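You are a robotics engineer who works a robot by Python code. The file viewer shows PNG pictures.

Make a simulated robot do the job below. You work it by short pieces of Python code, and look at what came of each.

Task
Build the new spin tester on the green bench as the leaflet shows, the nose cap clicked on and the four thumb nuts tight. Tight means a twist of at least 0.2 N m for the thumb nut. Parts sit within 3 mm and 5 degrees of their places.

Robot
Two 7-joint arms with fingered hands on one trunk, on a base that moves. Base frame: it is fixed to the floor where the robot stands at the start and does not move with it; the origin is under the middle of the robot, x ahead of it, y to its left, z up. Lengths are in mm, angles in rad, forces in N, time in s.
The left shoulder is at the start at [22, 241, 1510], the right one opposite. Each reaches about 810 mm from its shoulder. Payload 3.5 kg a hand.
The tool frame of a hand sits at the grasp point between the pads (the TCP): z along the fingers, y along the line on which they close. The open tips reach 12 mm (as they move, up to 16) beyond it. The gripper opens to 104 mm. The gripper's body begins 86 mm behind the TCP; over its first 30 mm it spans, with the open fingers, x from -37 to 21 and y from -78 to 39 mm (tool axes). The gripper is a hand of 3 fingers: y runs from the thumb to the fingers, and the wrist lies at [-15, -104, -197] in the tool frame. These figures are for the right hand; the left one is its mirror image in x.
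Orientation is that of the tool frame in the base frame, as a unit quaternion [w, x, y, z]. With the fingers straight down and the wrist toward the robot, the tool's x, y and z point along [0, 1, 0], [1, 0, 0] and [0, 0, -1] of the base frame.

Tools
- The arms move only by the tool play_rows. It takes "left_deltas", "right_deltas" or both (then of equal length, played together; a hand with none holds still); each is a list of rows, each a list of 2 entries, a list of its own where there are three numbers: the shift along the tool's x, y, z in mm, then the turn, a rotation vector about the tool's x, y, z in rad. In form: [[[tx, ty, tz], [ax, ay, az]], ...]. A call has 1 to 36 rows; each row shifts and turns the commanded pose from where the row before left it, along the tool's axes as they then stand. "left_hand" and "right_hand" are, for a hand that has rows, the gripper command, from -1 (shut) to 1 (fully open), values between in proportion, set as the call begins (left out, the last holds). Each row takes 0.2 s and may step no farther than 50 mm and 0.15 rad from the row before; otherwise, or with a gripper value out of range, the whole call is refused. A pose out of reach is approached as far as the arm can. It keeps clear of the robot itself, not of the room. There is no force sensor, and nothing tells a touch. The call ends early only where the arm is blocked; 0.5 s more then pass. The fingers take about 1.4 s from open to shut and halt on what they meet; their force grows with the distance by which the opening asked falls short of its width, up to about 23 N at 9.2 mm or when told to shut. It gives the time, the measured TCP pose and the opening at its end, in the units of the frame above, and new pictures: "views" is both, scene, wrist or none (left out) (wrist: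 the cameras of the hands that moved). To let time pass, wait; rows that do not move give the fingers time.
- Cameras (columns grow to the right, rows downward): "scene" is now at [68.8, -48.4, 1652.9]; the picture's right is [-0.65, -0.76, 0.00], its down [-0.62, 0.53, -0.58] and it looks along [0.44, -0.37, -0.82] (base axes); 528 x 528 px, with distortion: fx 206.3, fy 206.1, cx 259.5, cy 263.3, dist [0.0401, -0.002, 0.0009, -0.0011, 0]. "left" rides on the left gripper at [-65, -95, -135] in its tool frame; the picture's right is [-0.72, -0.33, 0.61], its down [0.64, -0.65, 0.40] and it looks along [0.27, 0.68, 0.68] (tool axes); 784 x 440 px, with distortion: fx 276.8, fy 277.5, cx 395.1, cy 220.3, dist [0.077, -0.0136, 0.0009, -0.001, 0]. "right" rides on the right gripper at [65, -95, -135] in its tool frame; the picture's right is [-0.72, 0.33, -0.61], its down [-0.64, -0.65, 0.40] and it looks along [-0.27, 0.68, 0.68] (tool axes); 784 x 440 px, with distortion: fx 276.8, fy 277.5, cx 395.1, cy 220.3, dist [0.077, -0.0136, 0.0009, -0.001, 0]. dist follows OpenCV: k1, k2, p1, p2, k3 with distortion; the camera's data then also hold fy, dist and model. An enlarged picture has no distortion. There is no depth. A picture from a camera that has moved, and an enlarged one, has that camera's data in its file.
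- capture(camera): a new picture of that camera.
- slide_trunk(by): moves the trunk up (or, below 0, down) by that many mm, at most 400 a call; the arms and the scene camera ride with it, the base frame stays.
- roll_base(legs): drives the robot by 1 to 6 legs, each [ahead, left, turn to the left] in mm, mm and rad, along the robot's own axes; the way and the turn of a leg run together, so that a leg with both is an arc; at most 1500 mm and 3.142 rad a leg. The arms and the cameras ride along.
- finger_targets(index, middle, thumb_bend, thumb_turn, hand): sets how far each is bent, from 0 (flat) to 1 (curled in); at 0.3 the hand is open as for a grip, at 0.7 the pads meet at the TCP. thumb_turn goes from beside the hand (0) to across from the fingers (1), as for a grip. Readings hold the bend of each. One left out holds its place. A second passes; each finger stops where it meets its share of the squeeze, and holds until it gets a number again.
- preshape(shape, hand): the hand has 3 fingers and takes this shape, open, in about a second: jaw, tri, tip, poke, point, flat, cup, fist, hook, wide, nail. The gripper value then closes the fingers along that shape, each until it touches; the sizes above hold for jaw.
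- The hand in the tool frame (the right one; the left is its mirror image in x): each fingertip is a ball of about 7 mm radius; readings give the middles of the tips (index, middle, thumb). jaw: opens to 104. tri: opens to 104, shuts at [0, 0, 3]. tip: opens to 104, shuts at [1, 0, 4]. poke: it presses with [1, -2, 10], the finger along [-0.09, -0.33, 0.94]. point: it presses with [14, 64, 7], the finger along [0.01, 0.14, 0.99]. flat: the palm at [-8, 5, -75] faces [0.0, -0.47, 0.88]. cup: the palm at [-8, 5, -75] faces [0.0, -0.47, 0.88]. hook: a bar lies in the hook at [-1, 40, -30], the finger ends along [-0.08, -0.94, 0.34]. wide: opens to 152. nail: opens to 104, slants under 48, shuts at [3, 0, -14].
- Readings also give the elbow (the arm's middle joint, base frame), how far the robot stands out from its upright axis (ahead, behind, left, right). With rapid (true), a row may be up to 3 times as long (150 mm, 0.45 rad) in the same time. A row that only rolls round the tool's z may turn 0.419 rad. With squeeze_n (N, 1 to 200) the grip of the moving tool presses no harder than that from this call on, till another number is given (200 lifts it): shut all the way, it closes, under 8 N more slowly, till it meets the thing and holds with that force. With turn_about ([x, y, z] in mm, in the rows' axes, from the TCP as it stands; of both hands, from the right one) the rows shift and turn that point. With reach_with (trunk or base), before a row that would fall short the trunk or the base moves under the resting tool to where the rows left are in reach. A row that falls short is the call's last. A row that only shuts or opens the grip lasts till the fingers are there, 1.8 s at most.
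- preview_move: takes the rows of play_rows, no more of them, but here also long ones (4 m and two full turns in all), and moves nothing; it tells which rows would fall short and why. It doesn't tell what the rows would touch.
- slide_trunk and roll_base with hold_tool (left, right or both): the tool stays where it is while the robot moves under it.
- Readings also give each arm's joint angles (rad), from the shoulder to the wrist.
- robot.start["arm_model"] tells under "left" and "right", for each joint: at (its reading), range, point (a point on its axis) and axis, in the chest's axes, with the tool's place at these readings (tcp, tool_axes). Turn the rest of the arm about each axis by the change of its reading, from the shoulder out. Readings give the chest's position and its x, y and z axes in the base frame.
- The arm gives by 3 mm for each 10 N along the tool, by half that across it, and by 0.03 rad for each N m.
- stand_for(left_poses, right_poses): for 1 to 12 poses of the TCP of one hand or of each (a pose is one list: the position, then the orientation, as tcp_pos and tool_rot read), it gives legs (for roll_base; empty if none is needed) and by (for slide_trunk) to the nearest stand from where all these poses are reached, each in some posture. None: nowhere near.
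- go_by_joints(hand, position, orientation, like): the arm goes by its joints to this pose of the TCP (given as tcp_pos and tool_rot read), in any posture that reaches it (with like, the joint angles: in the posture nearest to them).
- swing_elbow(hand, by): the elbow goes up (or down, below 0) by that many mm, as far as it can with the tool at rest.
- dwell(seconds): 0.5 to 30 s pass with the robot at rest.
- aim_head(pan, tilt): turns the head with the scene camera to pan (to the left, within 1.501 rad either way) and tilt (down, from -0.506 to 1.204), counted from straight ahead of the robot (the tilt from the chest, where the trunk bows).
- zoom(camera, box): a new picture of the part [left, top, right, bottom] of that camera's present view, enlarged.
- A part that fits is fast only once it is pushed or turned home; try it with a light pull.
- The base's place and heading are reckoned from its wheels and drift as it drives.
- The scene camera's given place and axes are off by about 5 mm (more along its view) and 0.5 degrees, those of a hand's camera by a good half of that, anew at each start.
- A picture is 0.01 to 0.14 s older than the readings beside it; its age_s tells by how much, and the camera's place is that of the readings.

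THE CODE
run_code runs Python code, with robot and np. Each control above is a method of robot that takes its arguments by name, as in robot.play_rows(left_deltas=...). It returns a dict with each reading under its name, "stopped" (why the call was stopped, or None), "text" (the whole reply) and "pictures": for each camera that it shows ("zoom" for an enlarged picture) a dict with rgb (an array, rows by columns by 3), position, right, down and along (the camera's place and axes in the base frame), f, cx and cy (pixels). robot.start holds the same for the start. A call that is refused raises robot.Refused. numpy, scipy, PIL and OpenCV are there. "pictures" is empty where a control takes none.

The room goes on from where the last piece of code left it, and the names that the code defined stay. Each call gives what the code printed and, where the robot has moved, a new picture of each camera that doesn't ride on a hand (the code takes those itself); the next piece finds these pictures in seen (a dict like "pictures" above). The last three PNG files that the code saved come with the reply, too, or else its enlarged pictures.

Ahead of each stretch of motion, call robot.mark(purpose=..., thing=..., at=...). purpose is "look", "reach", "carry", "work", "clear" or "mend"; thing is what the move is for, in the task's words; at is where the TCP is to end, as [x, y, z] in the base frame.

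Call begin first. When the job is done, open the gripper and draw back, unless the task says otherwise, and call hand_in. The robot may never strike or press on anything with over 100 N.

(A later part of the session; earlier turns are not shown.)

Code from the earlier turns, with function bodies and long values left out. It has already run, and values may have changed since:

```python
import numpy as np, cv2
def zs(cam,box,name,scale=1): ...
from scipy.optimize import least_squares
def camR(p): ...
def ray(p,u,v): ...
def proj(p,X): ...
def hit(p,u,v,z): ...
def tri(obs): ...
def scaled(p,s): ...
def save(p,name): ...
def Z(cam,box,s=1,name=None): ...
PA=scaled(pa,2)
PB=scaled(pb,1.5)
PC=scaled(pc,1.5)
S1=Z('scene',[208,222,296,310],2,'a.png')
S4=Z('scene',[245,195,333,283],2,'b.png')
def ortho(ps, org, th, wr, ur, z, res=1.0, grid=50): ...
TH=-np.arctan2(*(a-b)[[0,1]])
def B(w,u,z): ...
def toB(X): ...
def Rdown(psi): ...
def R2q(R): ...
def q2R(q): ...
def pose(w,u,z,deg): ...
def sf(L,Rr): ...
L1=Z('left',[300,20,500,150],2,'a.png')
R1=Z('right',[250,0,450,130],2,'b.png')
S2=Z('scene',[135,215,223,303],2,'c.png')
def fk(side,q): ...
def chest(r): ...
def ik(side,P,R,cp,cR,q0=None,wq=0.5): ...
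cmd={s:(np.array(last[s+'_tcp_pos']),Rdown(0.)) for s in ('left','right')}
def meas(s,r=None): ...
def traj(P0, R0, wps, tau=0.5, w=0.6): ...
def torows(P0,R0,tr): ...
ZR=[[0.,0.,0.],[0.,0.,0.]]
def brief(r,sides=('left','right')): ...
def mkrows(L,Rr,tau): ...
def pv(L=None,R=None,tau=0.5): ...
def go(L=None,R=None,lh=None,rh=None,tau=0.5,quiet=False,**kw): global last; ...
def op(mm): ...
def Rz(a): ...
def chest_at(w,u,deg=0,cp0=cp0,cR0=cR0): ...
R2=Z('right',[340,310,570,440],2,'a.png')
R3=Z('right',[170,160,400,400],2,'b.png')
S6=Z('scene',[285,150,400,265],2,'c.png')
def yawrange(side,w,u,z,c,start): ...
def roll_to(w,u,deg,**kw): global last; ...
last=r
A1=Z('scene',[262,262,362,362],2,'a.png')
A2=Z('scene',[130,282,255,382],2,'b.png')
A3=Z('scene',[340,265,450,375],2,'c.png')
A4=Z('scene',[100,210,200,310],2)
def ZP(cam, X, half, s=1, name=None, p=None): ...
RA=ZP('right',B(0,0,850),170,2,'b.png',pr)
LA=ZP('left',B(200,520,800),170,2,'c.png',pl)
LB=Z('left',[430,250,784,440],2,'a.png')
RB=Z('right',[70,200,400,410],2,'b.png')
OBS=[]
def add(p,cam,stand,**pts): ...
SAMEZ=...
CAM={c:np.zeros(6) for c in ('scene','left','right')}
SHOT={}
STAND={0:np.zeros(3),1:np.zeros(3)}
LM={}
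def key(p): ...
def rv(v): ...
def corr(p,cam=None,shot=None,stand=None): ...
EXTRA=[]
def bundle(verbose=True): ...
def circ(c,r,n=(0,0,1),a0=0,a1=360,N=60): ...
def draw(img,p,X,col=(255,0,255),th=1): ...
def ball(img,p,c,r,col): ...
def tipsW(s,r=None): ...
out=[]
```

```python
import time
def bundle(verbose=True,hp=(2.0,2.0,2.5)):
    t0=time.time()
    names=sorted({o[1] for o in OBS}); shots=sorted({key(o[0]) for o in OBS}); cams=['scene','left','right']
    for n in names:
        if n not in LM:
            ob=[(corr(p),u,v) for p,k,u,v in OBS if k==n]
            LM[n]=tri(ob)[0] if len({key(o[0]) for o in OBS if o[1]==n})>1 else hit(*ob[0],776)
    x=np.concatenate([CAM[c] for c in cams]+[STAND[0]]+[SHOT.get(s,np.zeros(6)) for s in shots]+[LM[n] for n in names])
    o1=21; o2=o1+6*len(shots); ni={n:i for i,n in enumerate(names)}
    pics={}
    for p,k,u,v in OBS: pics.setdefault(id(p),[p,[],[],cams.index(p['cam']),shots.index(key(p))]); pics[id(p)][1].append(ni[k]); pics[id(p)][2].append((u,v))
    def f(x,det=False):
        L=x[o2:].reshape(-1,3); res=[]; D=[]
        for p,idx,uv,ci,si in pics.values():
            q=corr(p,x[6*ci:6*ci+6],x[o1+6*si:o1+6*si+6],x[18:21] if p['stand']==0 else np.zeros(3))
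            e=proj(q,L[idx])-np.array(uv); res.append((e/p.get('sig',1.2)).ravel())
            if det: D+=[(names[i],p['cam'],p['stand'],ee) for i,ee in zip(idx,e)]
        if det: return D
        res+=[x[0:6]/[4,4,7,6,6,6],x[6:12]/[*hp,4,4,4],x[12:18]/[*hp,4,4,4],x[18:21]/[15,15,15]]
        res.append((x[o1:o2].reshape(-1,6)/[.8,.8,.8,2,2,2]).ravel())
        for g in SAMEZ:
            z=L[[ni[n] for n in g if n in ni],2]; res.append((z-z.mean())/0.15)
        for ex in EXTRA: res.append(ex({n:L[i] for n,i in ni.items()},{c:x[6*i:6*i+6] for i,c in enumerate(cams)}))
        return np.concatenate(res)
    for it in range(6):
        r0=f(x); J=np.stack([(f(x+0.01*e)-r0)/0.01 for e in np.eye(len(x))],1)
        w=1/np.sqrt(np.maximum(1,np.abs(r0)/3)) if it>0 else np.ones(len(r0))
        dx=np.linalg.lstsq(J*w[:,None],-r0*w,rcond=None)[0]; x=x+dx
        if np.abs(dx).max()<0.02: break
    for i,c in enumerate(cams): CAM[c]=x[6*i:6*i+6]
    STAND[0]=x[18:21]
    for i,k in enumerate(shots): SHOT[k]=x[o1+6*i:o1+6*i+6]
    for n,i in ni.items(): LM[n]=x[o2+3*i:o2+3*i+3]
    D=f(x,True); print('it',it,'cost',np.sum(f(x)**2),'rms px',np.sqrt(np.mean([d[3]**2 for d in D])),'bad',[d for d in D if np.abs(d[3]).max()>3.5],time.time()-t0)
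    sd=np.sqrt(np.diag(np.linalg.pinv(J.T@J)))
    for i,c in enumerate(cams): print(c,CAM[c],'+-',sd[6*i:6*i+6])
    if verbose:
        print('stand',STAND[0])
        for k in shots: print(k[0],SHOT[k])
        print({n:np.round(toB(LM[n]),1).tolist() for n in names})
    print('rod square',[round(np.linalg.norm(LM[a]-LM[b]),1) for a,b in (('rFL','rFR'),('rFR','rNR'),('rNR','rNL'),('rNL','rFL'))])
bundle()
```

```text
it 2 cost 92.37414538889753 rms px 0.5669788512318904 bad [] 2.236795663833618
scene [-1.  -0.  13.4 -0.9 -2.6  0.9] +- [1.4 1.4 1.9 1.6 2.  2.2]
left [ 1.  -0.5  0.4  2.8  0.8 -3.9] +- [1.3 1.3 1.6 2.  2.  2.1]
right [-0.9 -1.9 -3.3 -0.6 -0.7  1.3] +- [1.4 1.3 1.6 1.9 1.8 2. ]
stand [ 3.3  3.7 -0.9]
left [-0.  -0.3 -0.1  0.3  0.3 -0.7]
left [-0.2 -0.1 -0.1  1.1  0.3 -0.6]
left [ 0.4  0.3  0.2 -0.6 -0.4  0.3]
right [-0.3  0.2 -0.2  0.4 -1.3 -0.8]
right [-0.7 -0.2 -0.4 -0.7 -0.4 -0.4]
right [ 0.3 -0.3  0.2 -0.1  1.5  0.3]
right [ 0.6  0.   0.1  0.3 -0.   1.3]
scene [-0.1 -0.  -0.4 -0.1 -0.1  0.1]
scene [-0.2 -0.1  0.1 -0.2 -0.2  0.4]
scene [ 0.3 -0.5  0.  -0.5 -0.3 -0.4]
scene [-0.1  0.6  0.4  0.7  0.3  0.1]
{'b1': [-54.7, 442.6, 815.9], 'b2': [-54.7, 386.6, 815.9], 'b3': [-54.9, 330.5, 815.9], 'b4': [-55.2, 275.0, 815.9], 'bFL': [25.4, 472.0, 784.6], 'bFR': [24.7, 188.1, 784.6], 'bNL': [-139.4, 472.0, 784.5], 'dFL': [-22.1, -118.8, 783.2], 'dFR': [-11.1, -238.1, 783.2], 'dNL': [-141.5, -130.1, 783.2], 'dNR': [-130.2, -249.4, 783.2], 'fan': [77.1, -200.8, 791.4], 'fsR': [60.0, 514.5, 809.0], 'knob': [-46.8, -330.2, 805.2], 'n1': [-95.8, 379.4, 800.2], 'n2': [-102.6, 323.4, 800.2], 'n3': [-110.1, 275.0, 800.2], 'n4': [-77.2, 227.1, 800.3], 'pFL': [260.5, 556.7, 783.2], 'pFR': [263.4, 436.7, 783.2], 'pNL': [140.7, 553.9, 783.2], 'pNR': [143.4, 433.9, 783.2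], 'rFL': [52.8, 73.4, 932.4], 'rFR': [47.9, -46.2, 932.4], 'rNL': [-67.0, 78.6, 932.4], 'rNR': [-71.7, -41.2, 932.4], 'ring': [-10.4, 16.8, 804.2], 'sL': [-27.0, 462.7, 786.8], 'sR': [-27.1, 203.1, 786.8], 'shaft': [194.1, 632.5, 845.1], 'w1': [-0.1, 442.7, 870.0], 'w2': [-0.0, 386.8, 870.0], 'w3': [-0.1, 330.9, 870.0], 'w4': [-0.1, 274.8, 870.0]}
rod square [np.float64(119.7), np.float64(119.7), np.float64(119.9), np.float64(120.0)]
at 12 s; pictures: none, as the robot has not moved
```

```python
from scipy.ndimage import map_coordinates, gaussian_filter
UP=np.array([0,0,1.])
def sil(cam,a,b,r,side,N=12,r2=None):
    a=np.array(a,float);b=np.array(b,float); ax=(b-a)/np.linalg.norm(b-a); r2=r if r2 is None else r2
    v=cam-a; v=v-ax*(v@ax); d=np.linalg.norm(v); v/=d; s=np.cross(ax,v); c=r/d
    n=c*v+side*np.sqrt(1-c*c)*s; t=np.linspace(0,1,N)[:,None]; return a+(b-a)*t+n*(r+(r2-r)*t)
def arc(cam,c,r,ax=UP,a0=0,a1=360,N=36):
    # angle 0 = toward the camera
    ax=np.array(ax,float)/np.linalg.norm(ax); v=cam-np.array(c); v=v-ax*(v@ax); v/=np.linalg.norm(v); s=np.cross(ax,v)
    a=np.radians(np.linspace(a0,a1,N)); return np.array(c)+r*(np.outer(np.cos(a),v)+np.outer(np.sin(a),s))
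def seg(a,b,N=15): return np.array(a)+np.linspace(0,1,N)[:,None]*(np.array(b)-np.array(a))
def smooth(p):
    if '_g' not in p: p['_g']=np.stack([gaussian_filter(np.sqrt(p['rgb'][...,i].astype(np.float32)+4)*20,1.2) for i in range(3)])
    return p['_g']
def edges(p,uv,n,S,thr=1.0):
    g=smooth(p); s=np.arange(-S-1,S+1.01,0.5); t=np.stack([-n[:,1],n[:,0]],1); prof=0
    for k in (-3,-1.5,0,1.5,3):
        q=uv[:,None]+n[:,None]*s[None,:,None]+t[:,None]*k
        prof=prof+np.stack([map_coordinates(g[i],[q[...,1],q[...,0]],order=1,mode='nearest') for i in range(3)])/5
    d=np.sqrt(((prof[...,2:]-prof[...,:-2])**2).mean(0)); s=s[1:-1]
    pk=np.zeros_like(d,bool); pk[:,1:-1]=(d[:,1:-1]>=d[:,2:])&(d[:,1:-1]>d[:,:-2])
    sc=np.where(pk,np.sqrt(d)*np.exp(-0.5*(s/(0.8*S))**2),0); i=np.clip(sc.argmax(1),1,len(s)-2); j=np.arange(len(i))
    a,b,c=d[j,i-1],d[j,i],d[j,i+1]; off=s[i]+0.5*np.clip(0.5*(a-c)/np.minimum(a-2*b+c,-1e-6),-1,1)
    h,w=g.shape[1:]; ok=(b>thr)&(sc.max(1)>0)&(uv[:,0]>3)&(uv[:,0]<w-4)&(uv[:,1]>3)&(uv[:,1]<h-4)
    return off,ok
def fit(model,x0,pics,Ss=(12,7,4,3),prior=None,show=None,crop=True,quiet=False):
    # model(x,campos,i)-> list of curves ; x0 dict ; prior dict of sigmas (missing: 20)
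    ks=list(x0); x=np.array([x0[k] for k in ks],float); xp=x.copy(); sg=np.array([(prior or {}).get(k,20.) for k in ks])
    for p in pics: smooth(p)
    def allp(x): 
        d=dict(zip(ks,x)); return [[proj(p,c) for c in model(d,p['position'],i)] for i,p in enumerate(pics)]
    for S in Ss:
        cur=allp(x); T=[]
        for p,cs in zip(pics,cur):
            t=np.concatenate([np.gradient(c,axis=0) for c in cs]); t/=np.linalg.norm(t,axis=1)[:,None]+1e-9
            n=np.stack([t[:,1],-t[:,0]],1); uv=np.concatenate(cs); off,ok=edges(p,uv,n,S); T.append((uv+n*off[:,None],n,ok))
        def f(x): return np.concatenate([(((np.concatenate(cs)-e)*n).sum(1))[ok] for cs,(e,n,ok) in zip(allp(x),T)])
        r0=f(x); J=np.stack([(f(x+0.01*e)-r0)/0.01 for e in np.eye(len(x))],1); dx=np.zeros(len(x))
        for it in range(15):
            r=r0+J@dx; c=max(0.8,S*0.6*0.8**it); w=1/(1+(r/c)**2)
            H=J.T@(J*w[:,None])+np.diag(1/sg**2); dx=np.linalg.solve(H,-J.T@(w*r0)-(x-xp)/sg**2)
        x=x+dx
    r=f(x); sd=np.sqrt(np.diag(np.linalg.inv(H)))
    if not quiet: print({k:(round(float(v),2),round(float(s),2)) for k,v,s in zip(ks,x,sd)},'inl',int((np.abs(r)<1.5).sum()),'/',sum(len(t[2]) for t in T))
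    if show:
        ims=[]
        for p,cs,(e,n,ok) in zip(pics,allp(x),T):
            im=p['rgb'].copy(); uv=np.concatenate(cs); good=ok&(np.abs(((uv-e)*n).sum(1))<1.5)
            for a,gd in zip(uv,good):
                if np.abs(a).max()<5000: cv2.circle(im,tuple(np.round(a*16).astype(int)),24,(0,255,0) if gd else (255,0,255),-1,cv2.LINE_AA,4)
            if crop:
                lo=np.clip(uv.min(0)-70,0,None).astype(int); hi=(uv.max(0)+70).astype(int); im=im[lo[1]:hi[1],lo[0]:hi[0]]
            if im.size: ims.append(cv2.resize(im,None,fx=750/max(im.shape[:2]),fy=750/max(im.shape[:2]),interpolation=cv2.INTER_CUBIC))
        H_=max(i.shape[0] for i in ims); save(np.hstack([np.pad(i,((0,H_-i.shape[0]),(0,4),(0,0))) for i in ims]),show)
    return dict(zip(ks,x))
def m_ring(d,cam,i):
    c=B(d['w'],d['u'],d['zt']); return [arc(cam,c,d['ro']),arc(cam,c,d['ri']),arc(cam,B(d['w'],d['u'],d['zb']),d['ro'],UP,-70,70,15),arc(cam,B(d['w'],d['u'],d['zb']),d['rb'],UP,120,240,15)]
ring=fit(m_ring,dict(w=-10.4,u=16.8,zt=804.2,zb=792,ro=25,ri=21,rb=20),[corr(A1),corr(RA)],show='a.png')
def m_motor(d,cam,i):
    P=lambda z:B(d['w'],d['u'],z)
    return [sil(cam,P(785),P(820),d['r'],s) for s in (-1,1)]+[arc(cam,P(d['zt']),d['r']-0.7,UP,100,260,20),arc(cam,P(d['zb']),d['r'],UP,-80,80,20)]+[sil(cam,P(830),P(843),d['rs'],s,8) for s in (-1,1)]
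mot=fit(m_motor,dict(w=194.1,u=632.5,r=18,zt=825,zb=779.5,rs=2.5),[corr(A4),corr(LA),corr(S2)],show='b.png')
def tpt(d,a,b,z):
    y=np.radians(d['yaw']); return B(d['w']+a*np.cos(y)-b*np.sin(y),d['u']+a*np.sin(y)+b*np.cos(y),z)
RODS={'FL':(1,1),'FR':(1,-1),'NL':(-1,1),'NR':(-1,-1)}
def m_rods(d,cam,i):
    out=[]
    for a,b in RODS.values():
        out+=[sil(cam,tpt(d,a*d['s'],b*d['s'],800),tpt(d,a*d['s'],b*d['s'],928),d['r'],s,16) for s in (-1,1)]
    return out
tst=fit(m_rods,dict(w=-9.5,u=16.2,yaw=-2.35,s=60,r=3),[corr(A1),corr(RA)],show='c.png')
```

```text
{'w': (-9.35, 0.04), 'u': (16.2, 0.03), 'zt': (804.27, 0.07), 'zb': (792.59, 0.15), 'ro': (23.93, 0.03), 'ri': (20.68, 0.03), 'rb': (19.45, 0.08)} inl 199 / 204
{'w': (194.64, 0.09), 'u': (633.13, 0.08), 'r': (18.92, 0.05), 'zt': (820.5, 0.14), 'zb': (779.04, 0.16), 'rs': (2.92, 0.05)} inl 176 / 240
{'w': (-9.36, 0.02), 'u': (16.18, 0.02), 'yaw': (-2.34, 0.01), 's': (59.94, 0.02), 'r': (2.92, 0.01)} inl 203 / 256
at 12 s; pictures: a.png, c.png
```

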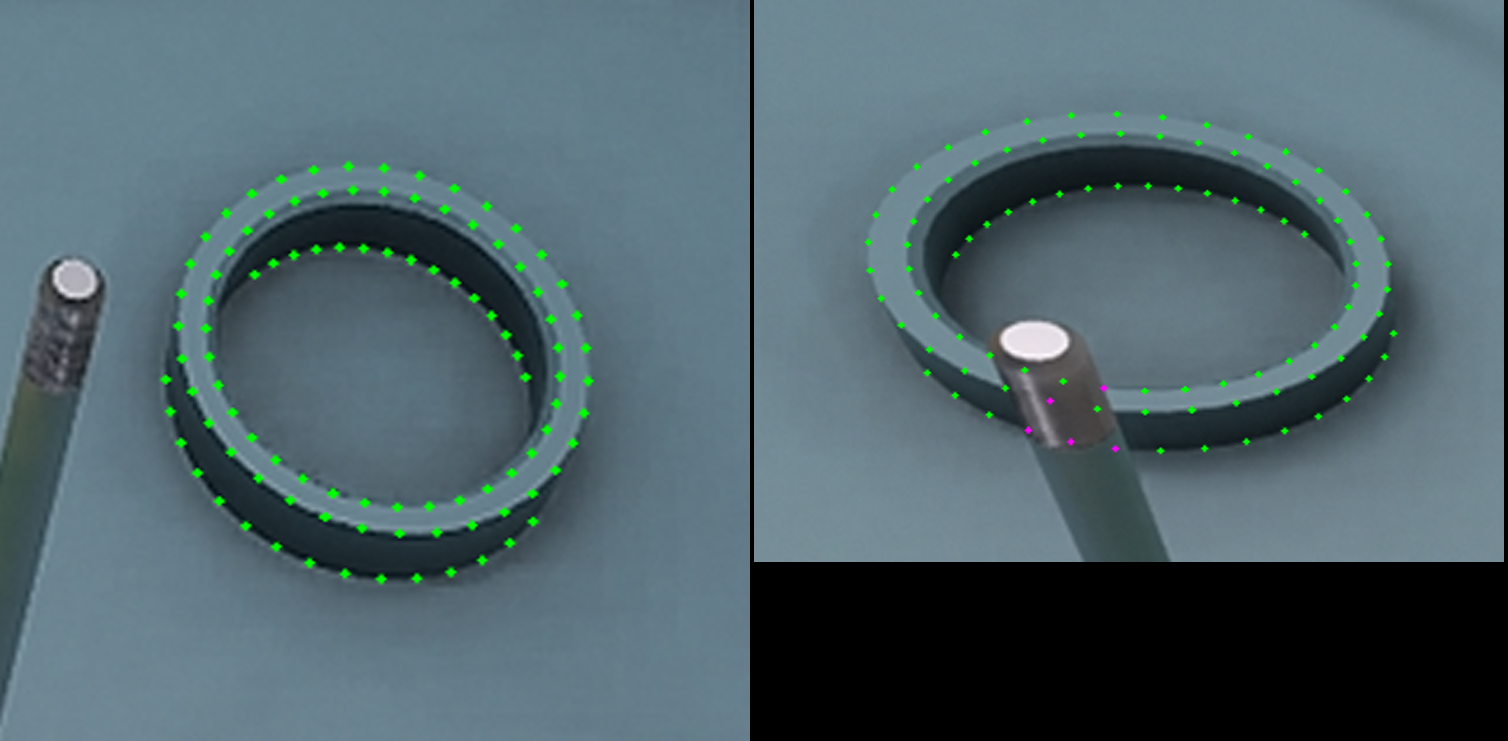

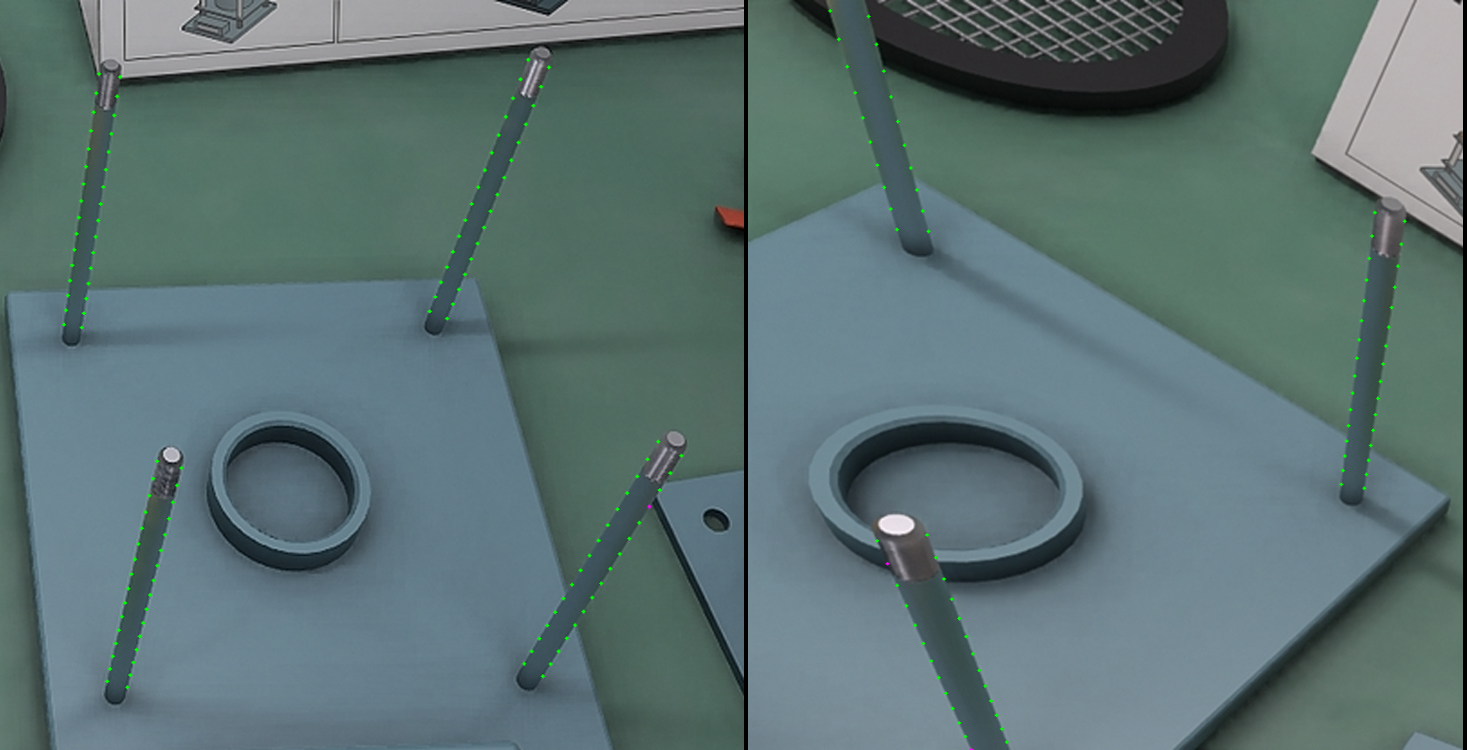

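```python
OBS[:]=[o for o in OBS if o[1]!='ring']
print('feather top',toB(tri([(corr(A4),55,657),(corr(LA),531,799)])[0]))
def RB_(deg): return Rdown(TH+np.radians(deg))
def at(X): return [float(x) for x in X]
Rm=RB_(12); Pm=B(194.6,633.1,813)-Rm@np.array([1.5,0,0])
Lw=[(B(150,520,1010),RB_(8),220),(Pm+[0,0,150],Rm,200),(Pm+[0,0,55],Rm,120)]
r=pv(Lw+[(Pm,Rm,80)])
if 'every row' in r['text']:
    robot.mark(purpose='reach',thing='motor',at=at(Pm))
    go(Lw,lh=op(64))
    pl=robot.capture(camera='left')['pictures']['left']; save(pl,'a.png')
    LC=ZP('left',B(194.6,633.1,820),110,2,'b.png',pl)
```

```text
feather top [ 83.3 547.3 925.7]
19 rows: every row is in reach
left fingertips at the last pose, as now bent (base frame): [[907.0, -149.0, 810.0], [910.0, -132.0, 809.0], [791.0, -134.0, 811.0]]
left P [ 849.2 -139.9  868.8] B [196.3 629.8 868.8] err [ 0.9 -2.1  0.8] rot mrad [-0.1 -2.8 -1.8] w 64.4 q [0.71, 1.05, -0.57, 1.26, 0.86, -0.93, 0.47]
t 15.8 stopped None [] chest [148.0, -406.9, 1214.7]
at 16 s; pictures: scene, a.png, b.png
```

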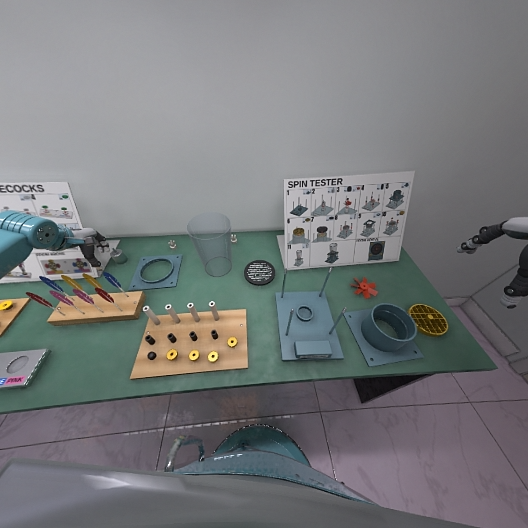

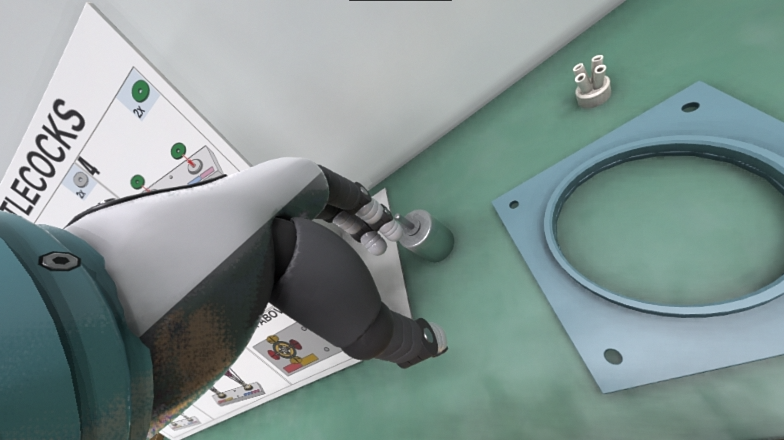

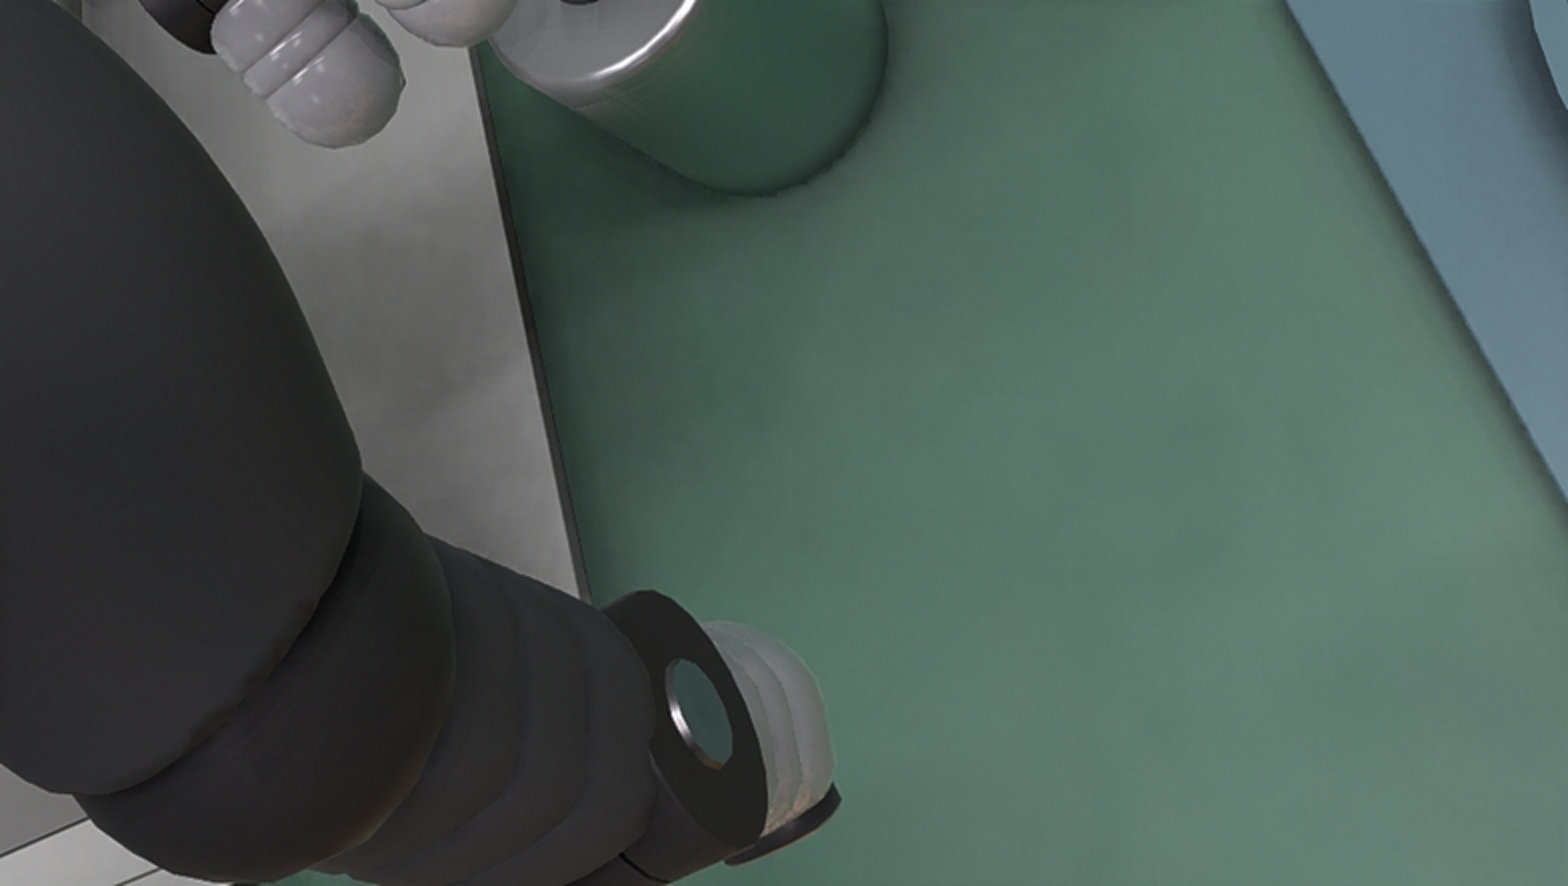

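```python
S7=Z('scene',[60,205,160,305],2,'a.png'); S7['cam']='scene'
LC=Z('left',[320,170,520,300],2,'b.png'); LC['cam']='left'
print(proj(pl,B(194.6,633.1,820)),proj(corr(S7),B(194.6,633.1,820)))
print(last['text'])
```

```text
[[440.5 297.9]] [[509.1 662.8]]
clock: 15.8
left_tcp_pos: [849.2, -139.9, 868.8]
left_tool_rot: [0.001, 0.733, 0.68, 0.001]
left_width: 64.4
left_shape: jaw
left_bend: [0.46, 0.45, 0.45, 0.99]
left_fingertips: [[-6.2, 39.1, 4.0], [11.1, 38.8, 4.3], [0.0, -38.8, 3.0]]
left_joint angles: [0.712, 1.054, -0.567, 1.264, 0.862, -0.929, 0.473]
left_elbow: [485.9, -20.8, 1090.6]
right_tcp_pos: [335.5, -899.9, 1058.9]
right_tool_rot: [0.0, 0.849, 0.528, 0.0]
right_width: 104.0
right_shape: jaw
right_bend: [0.3, 0.3, 0.3, 0.97]
right_fingertips: [[5.0, 58.4, 2.5], [-10.8, 59.6, 4.5], [-0.4, -60.1, 2.7]]
right_joint angles: [0.527, 0.997, 0.086, 2.264, 1.019, -1.78, 0.536]
right_elbow: [26.8, -898.6, 1072.9]
left joints allow a turn about the tool's z of: [0.873, -1.571]
trunk travel left (down, up): [-307.0, 447.0]
robot x, y, heading: [106.5, -388.8, -0.457]
stands out: [618.0, 240.0, 594.0, 572.0]
chest position: [148.0, -406.9, 1214.7]
chest axes: [[0.8899, -0.4396, -0.1215], [0.4429, 0.8966, 0.0], [0.1089, -0.0538, 0.9926]]
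head pan, tilt: [0.101, 0.848]
at 16 s; pictures: a.png, b.png
```

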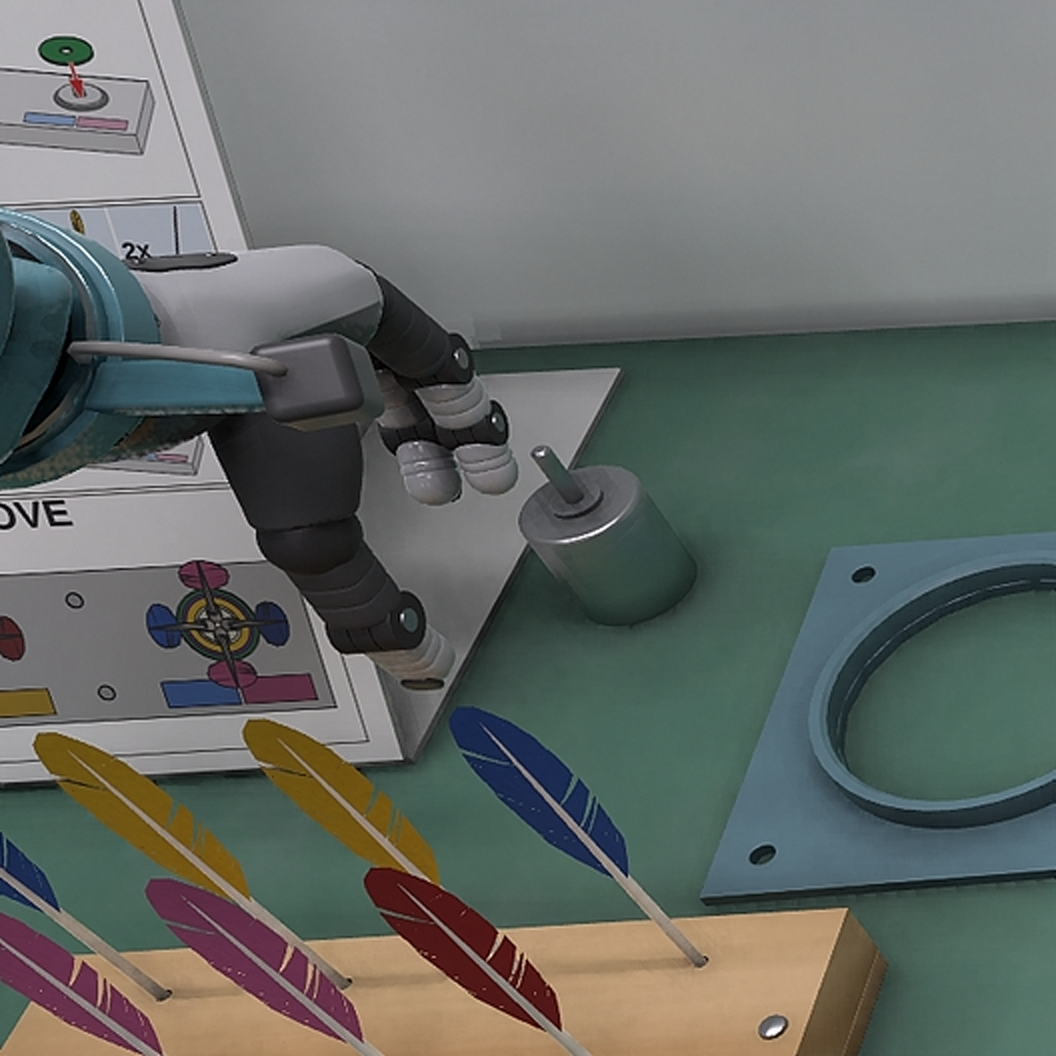

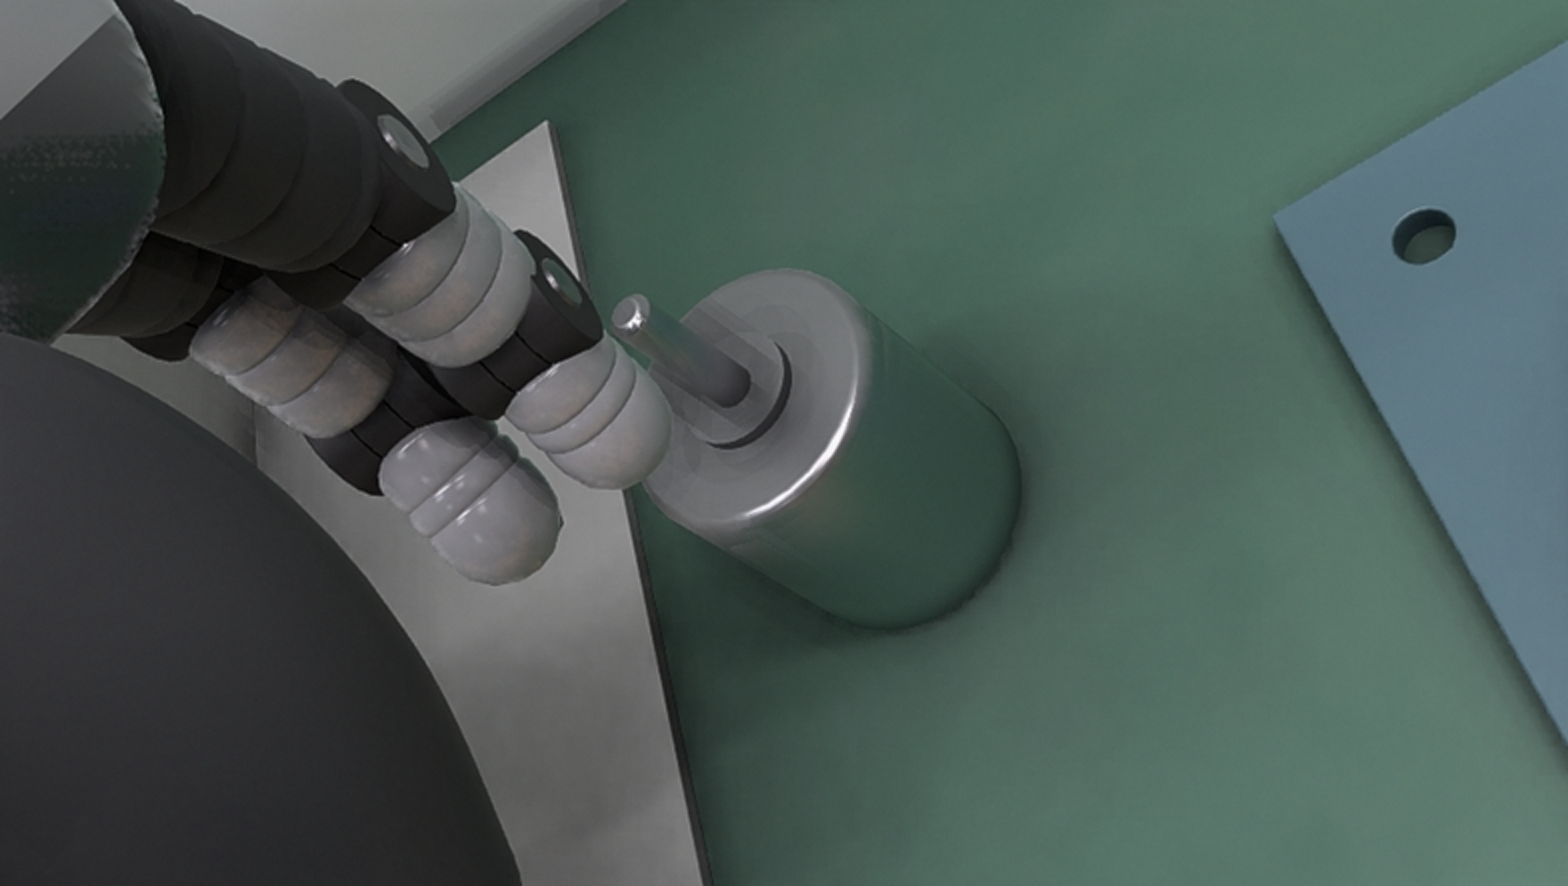

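```python
X,e=tri([(corr(S7),541,453),(corr(LC),630,315)]); b=toB(X); print(b,e)
mot=fit(m_motor,dict(w=b[0],u=b[1],r=19,zt=820.5,zb=779.3,rs=2.9),[corr(S7),corr(LC)],prior=dict(r=.1,zt=.5,zb=.5,rs=.1),show='a.png')
for dg in (12,20,30):
    Rm=RB_(dg); Pm=B(mot['w'],mot['u'],813)-Rm@np.array([1.5,0,0])
    pv([(Pm+[0,0,55],Rm,120),(Pm,Rm,80)])
print('leaflet edge',toB(tri([(corr(S7),622,368),(corr(LC),549,121)])[0]),toB(hit(corr(S7),407,760,780)))
a=toB(hit(corr(S7),407,760,780))
o,d=ray(corr(S7),178,0); 
ob=toB(o); db=toB(o+d)-ob; print('leaflet side edge at',ob+db*(a[1]-ob[1])/db[1])
```

```text
[268.  639.9 841.4] [0.2 0.2]
{'w': (266.71, 0.2), 'u': (639.18, 0.13), 'r': (19.08, 0.04), 'zt': (818.99, 0.23), 'zb': (777.85, 0.29), 'rs': (2.76, 0.03)} inl 94 / 160
9 rows: every row is in reach
left fingertips at the last pose, as now bent (base frame): [[959.0, -162.0, 809.0], [961.0, -145.0, 809.0], [882.0, -150.0, 810.0]]
9 rows: every row is in reach
left fingertips at the last pose, as now bent (base frame): [[960.0, -157.0, 809.0], [959.0, -140.0, 809.0], [882.0, -156.0, 810.0]]
9 rows: every row is in reach
left fingertips at the last pose, as now bent (base frame): [[961.0, -150.0, 809.0], [957.0, -133.0, 809.0], [884.0, -163.0, 810.0]]
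leaflet edge [384.4 686.  776.7] [190.6 684.9 780. ]
leaflet side edge at [312.  684.9 987.8]
at 16 s; pictures: scene, a.png
```

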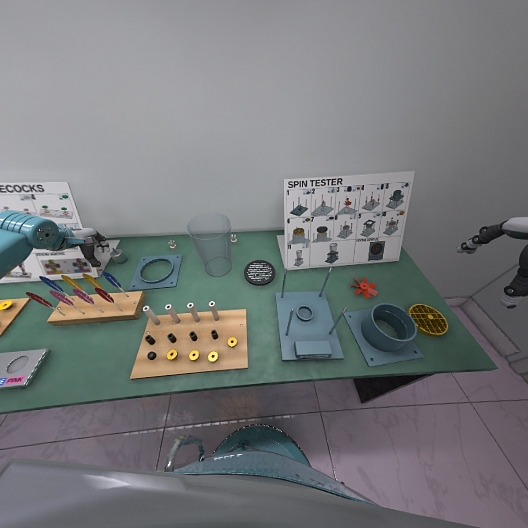

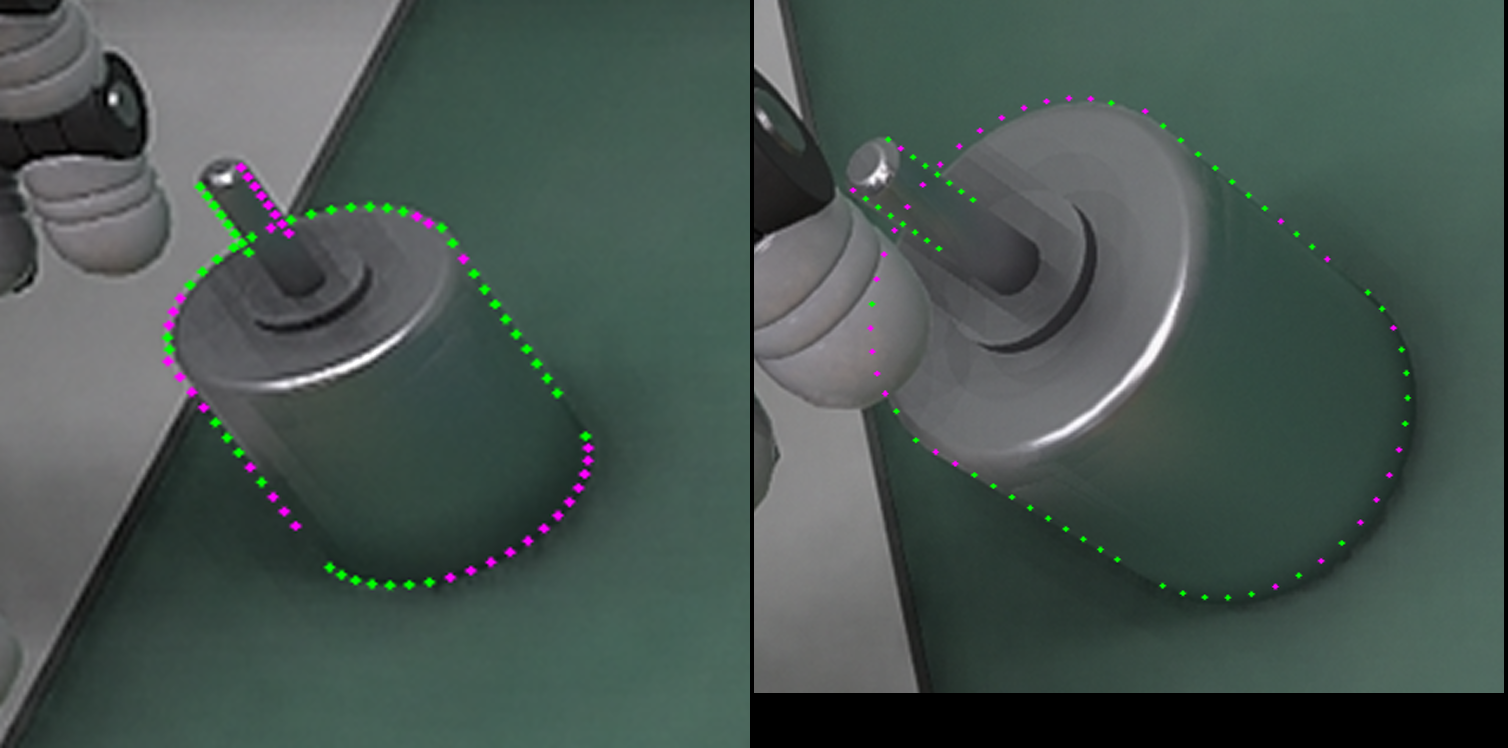

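```python
Rm=RB_(6); Pm=B(265.8,639.5,813)-Rm@np.array([1.5,0,0])-np.array([0.5,-1.5,0.5])
Lw=[(Pm+[0,0,62],Rm,110),(Pm+[0,0,45],Rm,70),(Pm,Rm,70)]
r=pv(Lw,tau=0.4)
if 'every row' in r['text']:
    robot.mark(purpose='reach',thing='motor',at=at(Pm))
    go(Lw,tau=0.4)
    LC=Z('left',[300,210,520,380],2,'a.png'); LC['cam']='left'
    S7=Z('scene',[75,215,163,303],2,'b.png'); S7['cam']='scene'
```

```text
10 rows: left hand would fall short: row 9 (row 9: the arm is stretched; short by 10.0 mm and 0.0 rad; the last pose is in reach with the trunk moved by -100.0 mm; with reach_with the robot looks for a place from which the rows are in reach)
left fingertips at the last pose, as now bent (base frame): [[957.0, -164.0, 809.0], [960.0, -148.0, 809.0], [881.0, -144.0, 810.0]]
at 16 s; pictures: scene
```

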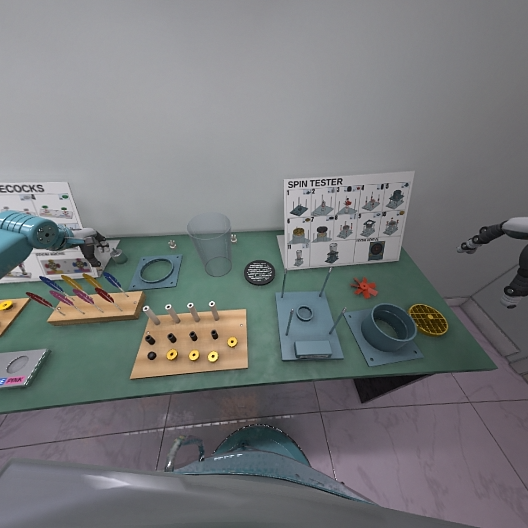

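```python
Rm=RB_(17); Pm=B(265.8,639.5,813)-Rm@np.array([1.5,0,0])-np.array([0.5,-1.5,0.5])
q,e=ik('left',Pm,Rm,*chest(last),q0=np.array(last['left_joint angles'])); print(np.round(q,2).tolist(),e)
Lw=[(Pm+[0,0,62],Rm,110),(Pm+[0,0,45],Rm,70),(Pm,Rm,70)]
r=pv(Lw,tau=0.4)
if 'every row' in r['text']:
    robot.mark(purpose='reach',thing='motor',at=at(Pm))
    go(Lw,tau=0.4)
    LC=Z('left',[300,210,520,380],2,'a.png'); LC['cam']='left'
    S7=Z('scene',[75,215,163,303],2,'b.png'); S7['cam']='scene'
```

```text
[1.12, 0.64, -0.63, 0.35, 0.85, -0.68, 0.07] 0.02300387844491798
10 rows: every row is in reach
left fingertips at the last pose, as now bent (base frame): [[959.0, -157.0, 809.0], [959.0, -140.0, 809.0], [881.0, -152.0, 810.0]]
left P [ 920.5 -152.8  813.6] B [268.4 637.3 813.6] err [ 2.4 -2.8  1.1] rot mrad [-2.8 -5.7 -4.2] w 64.4 q [1.13, 0.62, -0.59, 0.31, 0.83, -0.67, 0.04]
t 18.2 stopped None [] chest [148.0, -406.9, 1214.7]
at 18 s; pictures: scene, a.png, b.png
```

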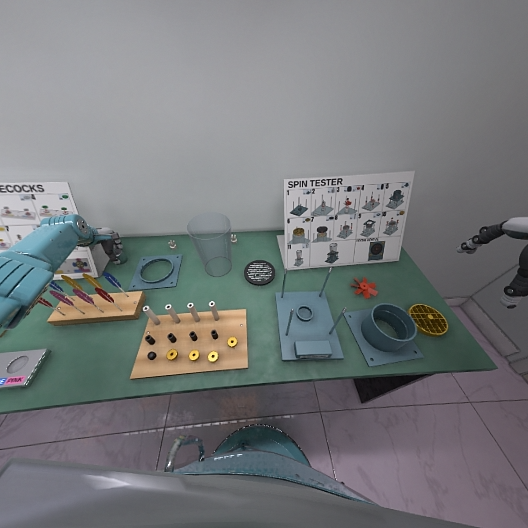

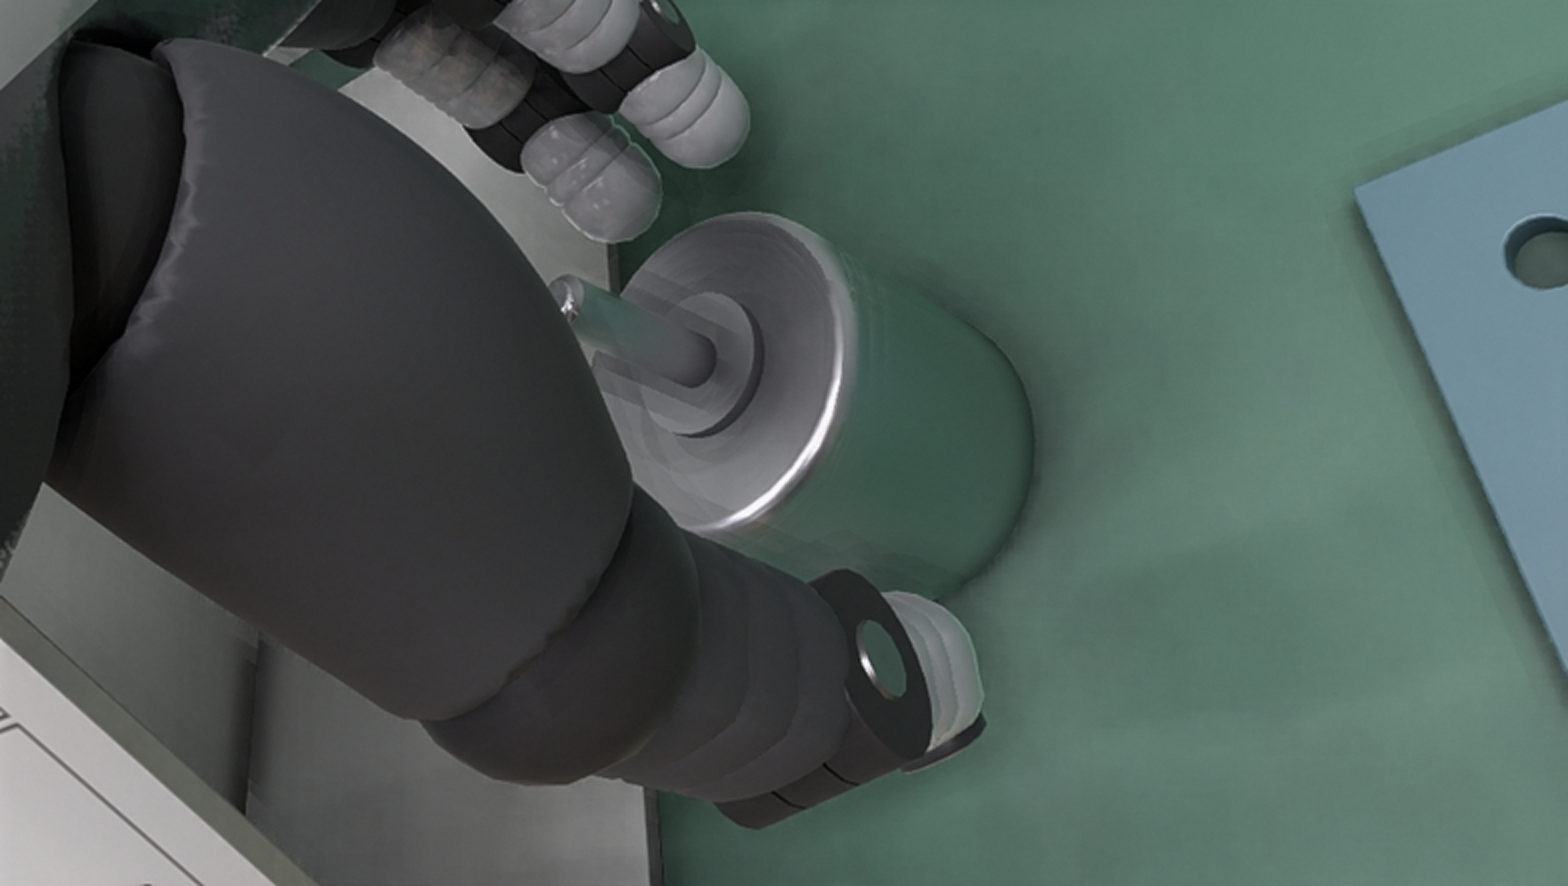

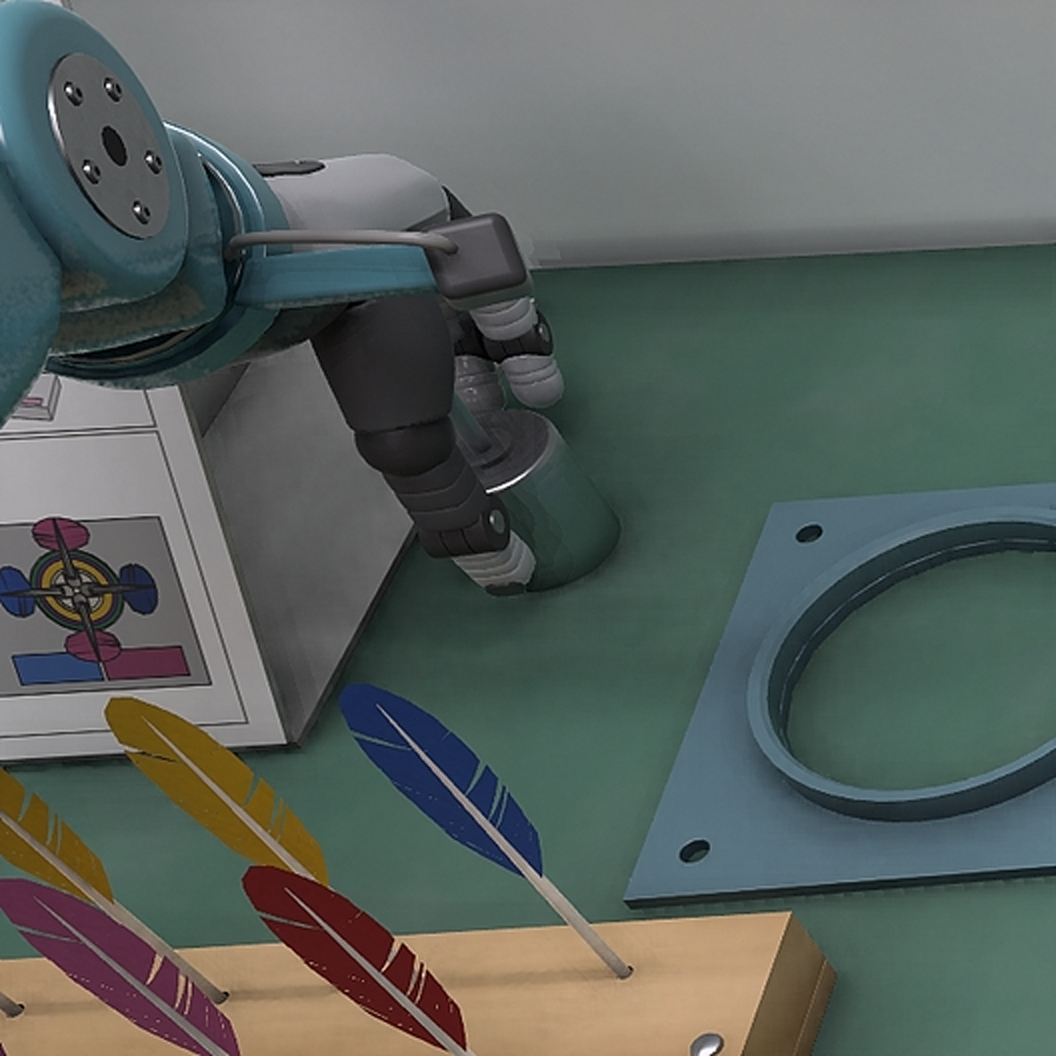

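```python
def m_mot2(d,cam,i):
    P=lambda z:B(d['w'],d['u'],z+d['dz'])
    return [sil(cam,P(785),P(817),19,s) for s in (-1,1)]+[arc(cam,P(820.0),18.3,UP,100,200,20),arc(cam,P(779.5),19,UP,-80,80,20)]+[sil(cam,P(824),P(841),2.9,s,8) for s in (-1,1)]
m=fit(m_mot2,dict(w=266.5,u=639.3,dz=0),[corr(LC)],Ss=(20,12,7,4),prior=dict(dz=0.3),show='a.png')
def intool(s,X): P,R=meas(s); return R.T@(np.array(X)-P)
print(intool('left',B(m['w'],m['u'],810)))
```

```text
{'w': (264.56, 0.07), 'u': (637.1, 0.08), 'dz': (-0.39, 0.13)} inl 40 / 80
[ 0.9 -3.8  3.6]
at 18 s; pictures: a.png
```

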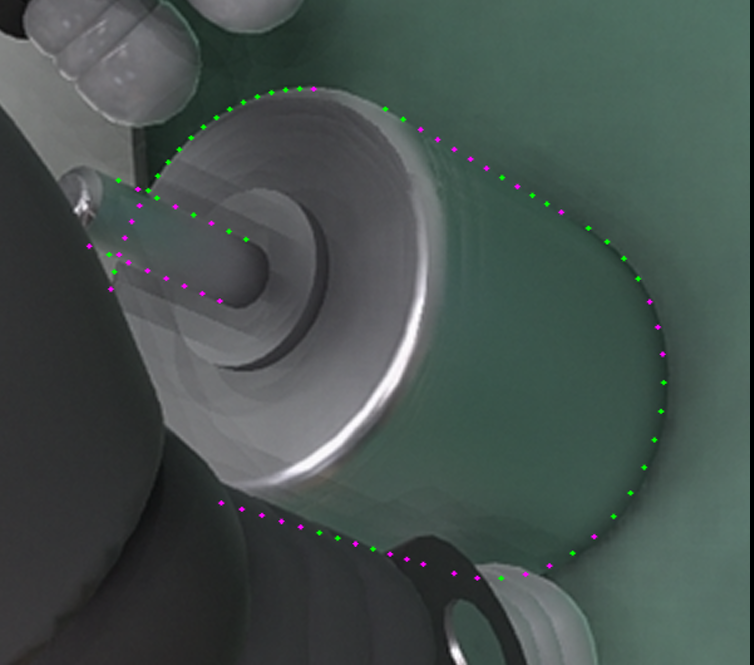

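```python
def grip(s,val,n=1,**kw):
    global last
    r=robot.play_rows(**{s+'_deltas':[ZR]*n,s+'_hand':val},**kw); last=r
    print(s,'width',r[s+'_width'],'tips',r[s+'_fingertips'],'bend',r[s+'_bend'],'t',r['clock'],r['stopped']); return r
P,R=cmd['left']
go([(P+R@np.array([0,-2.5,0]),R,20)],lh=-1,tau=0.2,squeeze_n=16)
grip('left',-1)
LC=Z('left',[300,210,520,380],2,'a.png'); LC['cam']='left'
```

```text
left P [ 917.7 -151.5  812.3] B [265.3 637.8 812.3] err [ 2.1 -1.5 -0.2] rot mrad [-1.4 -4.3 -4.2] w 46.2 q [1.09, 0.65, -0.6, 0.4, 0.81, -0.7, 0.1]
t 19.0 stopped None [] chest [148.0, -407.0, 1214.7]
left width 31.2 tips [[-6.9, 21.1, 4.3], [11.3, 20.6, 4.5], [-0.1, -26.2, 3.0]] bend [0.6, 0.61, 0.56, 1.0] t 20.2 None
at 20 s; pictures: scene, a.png
```

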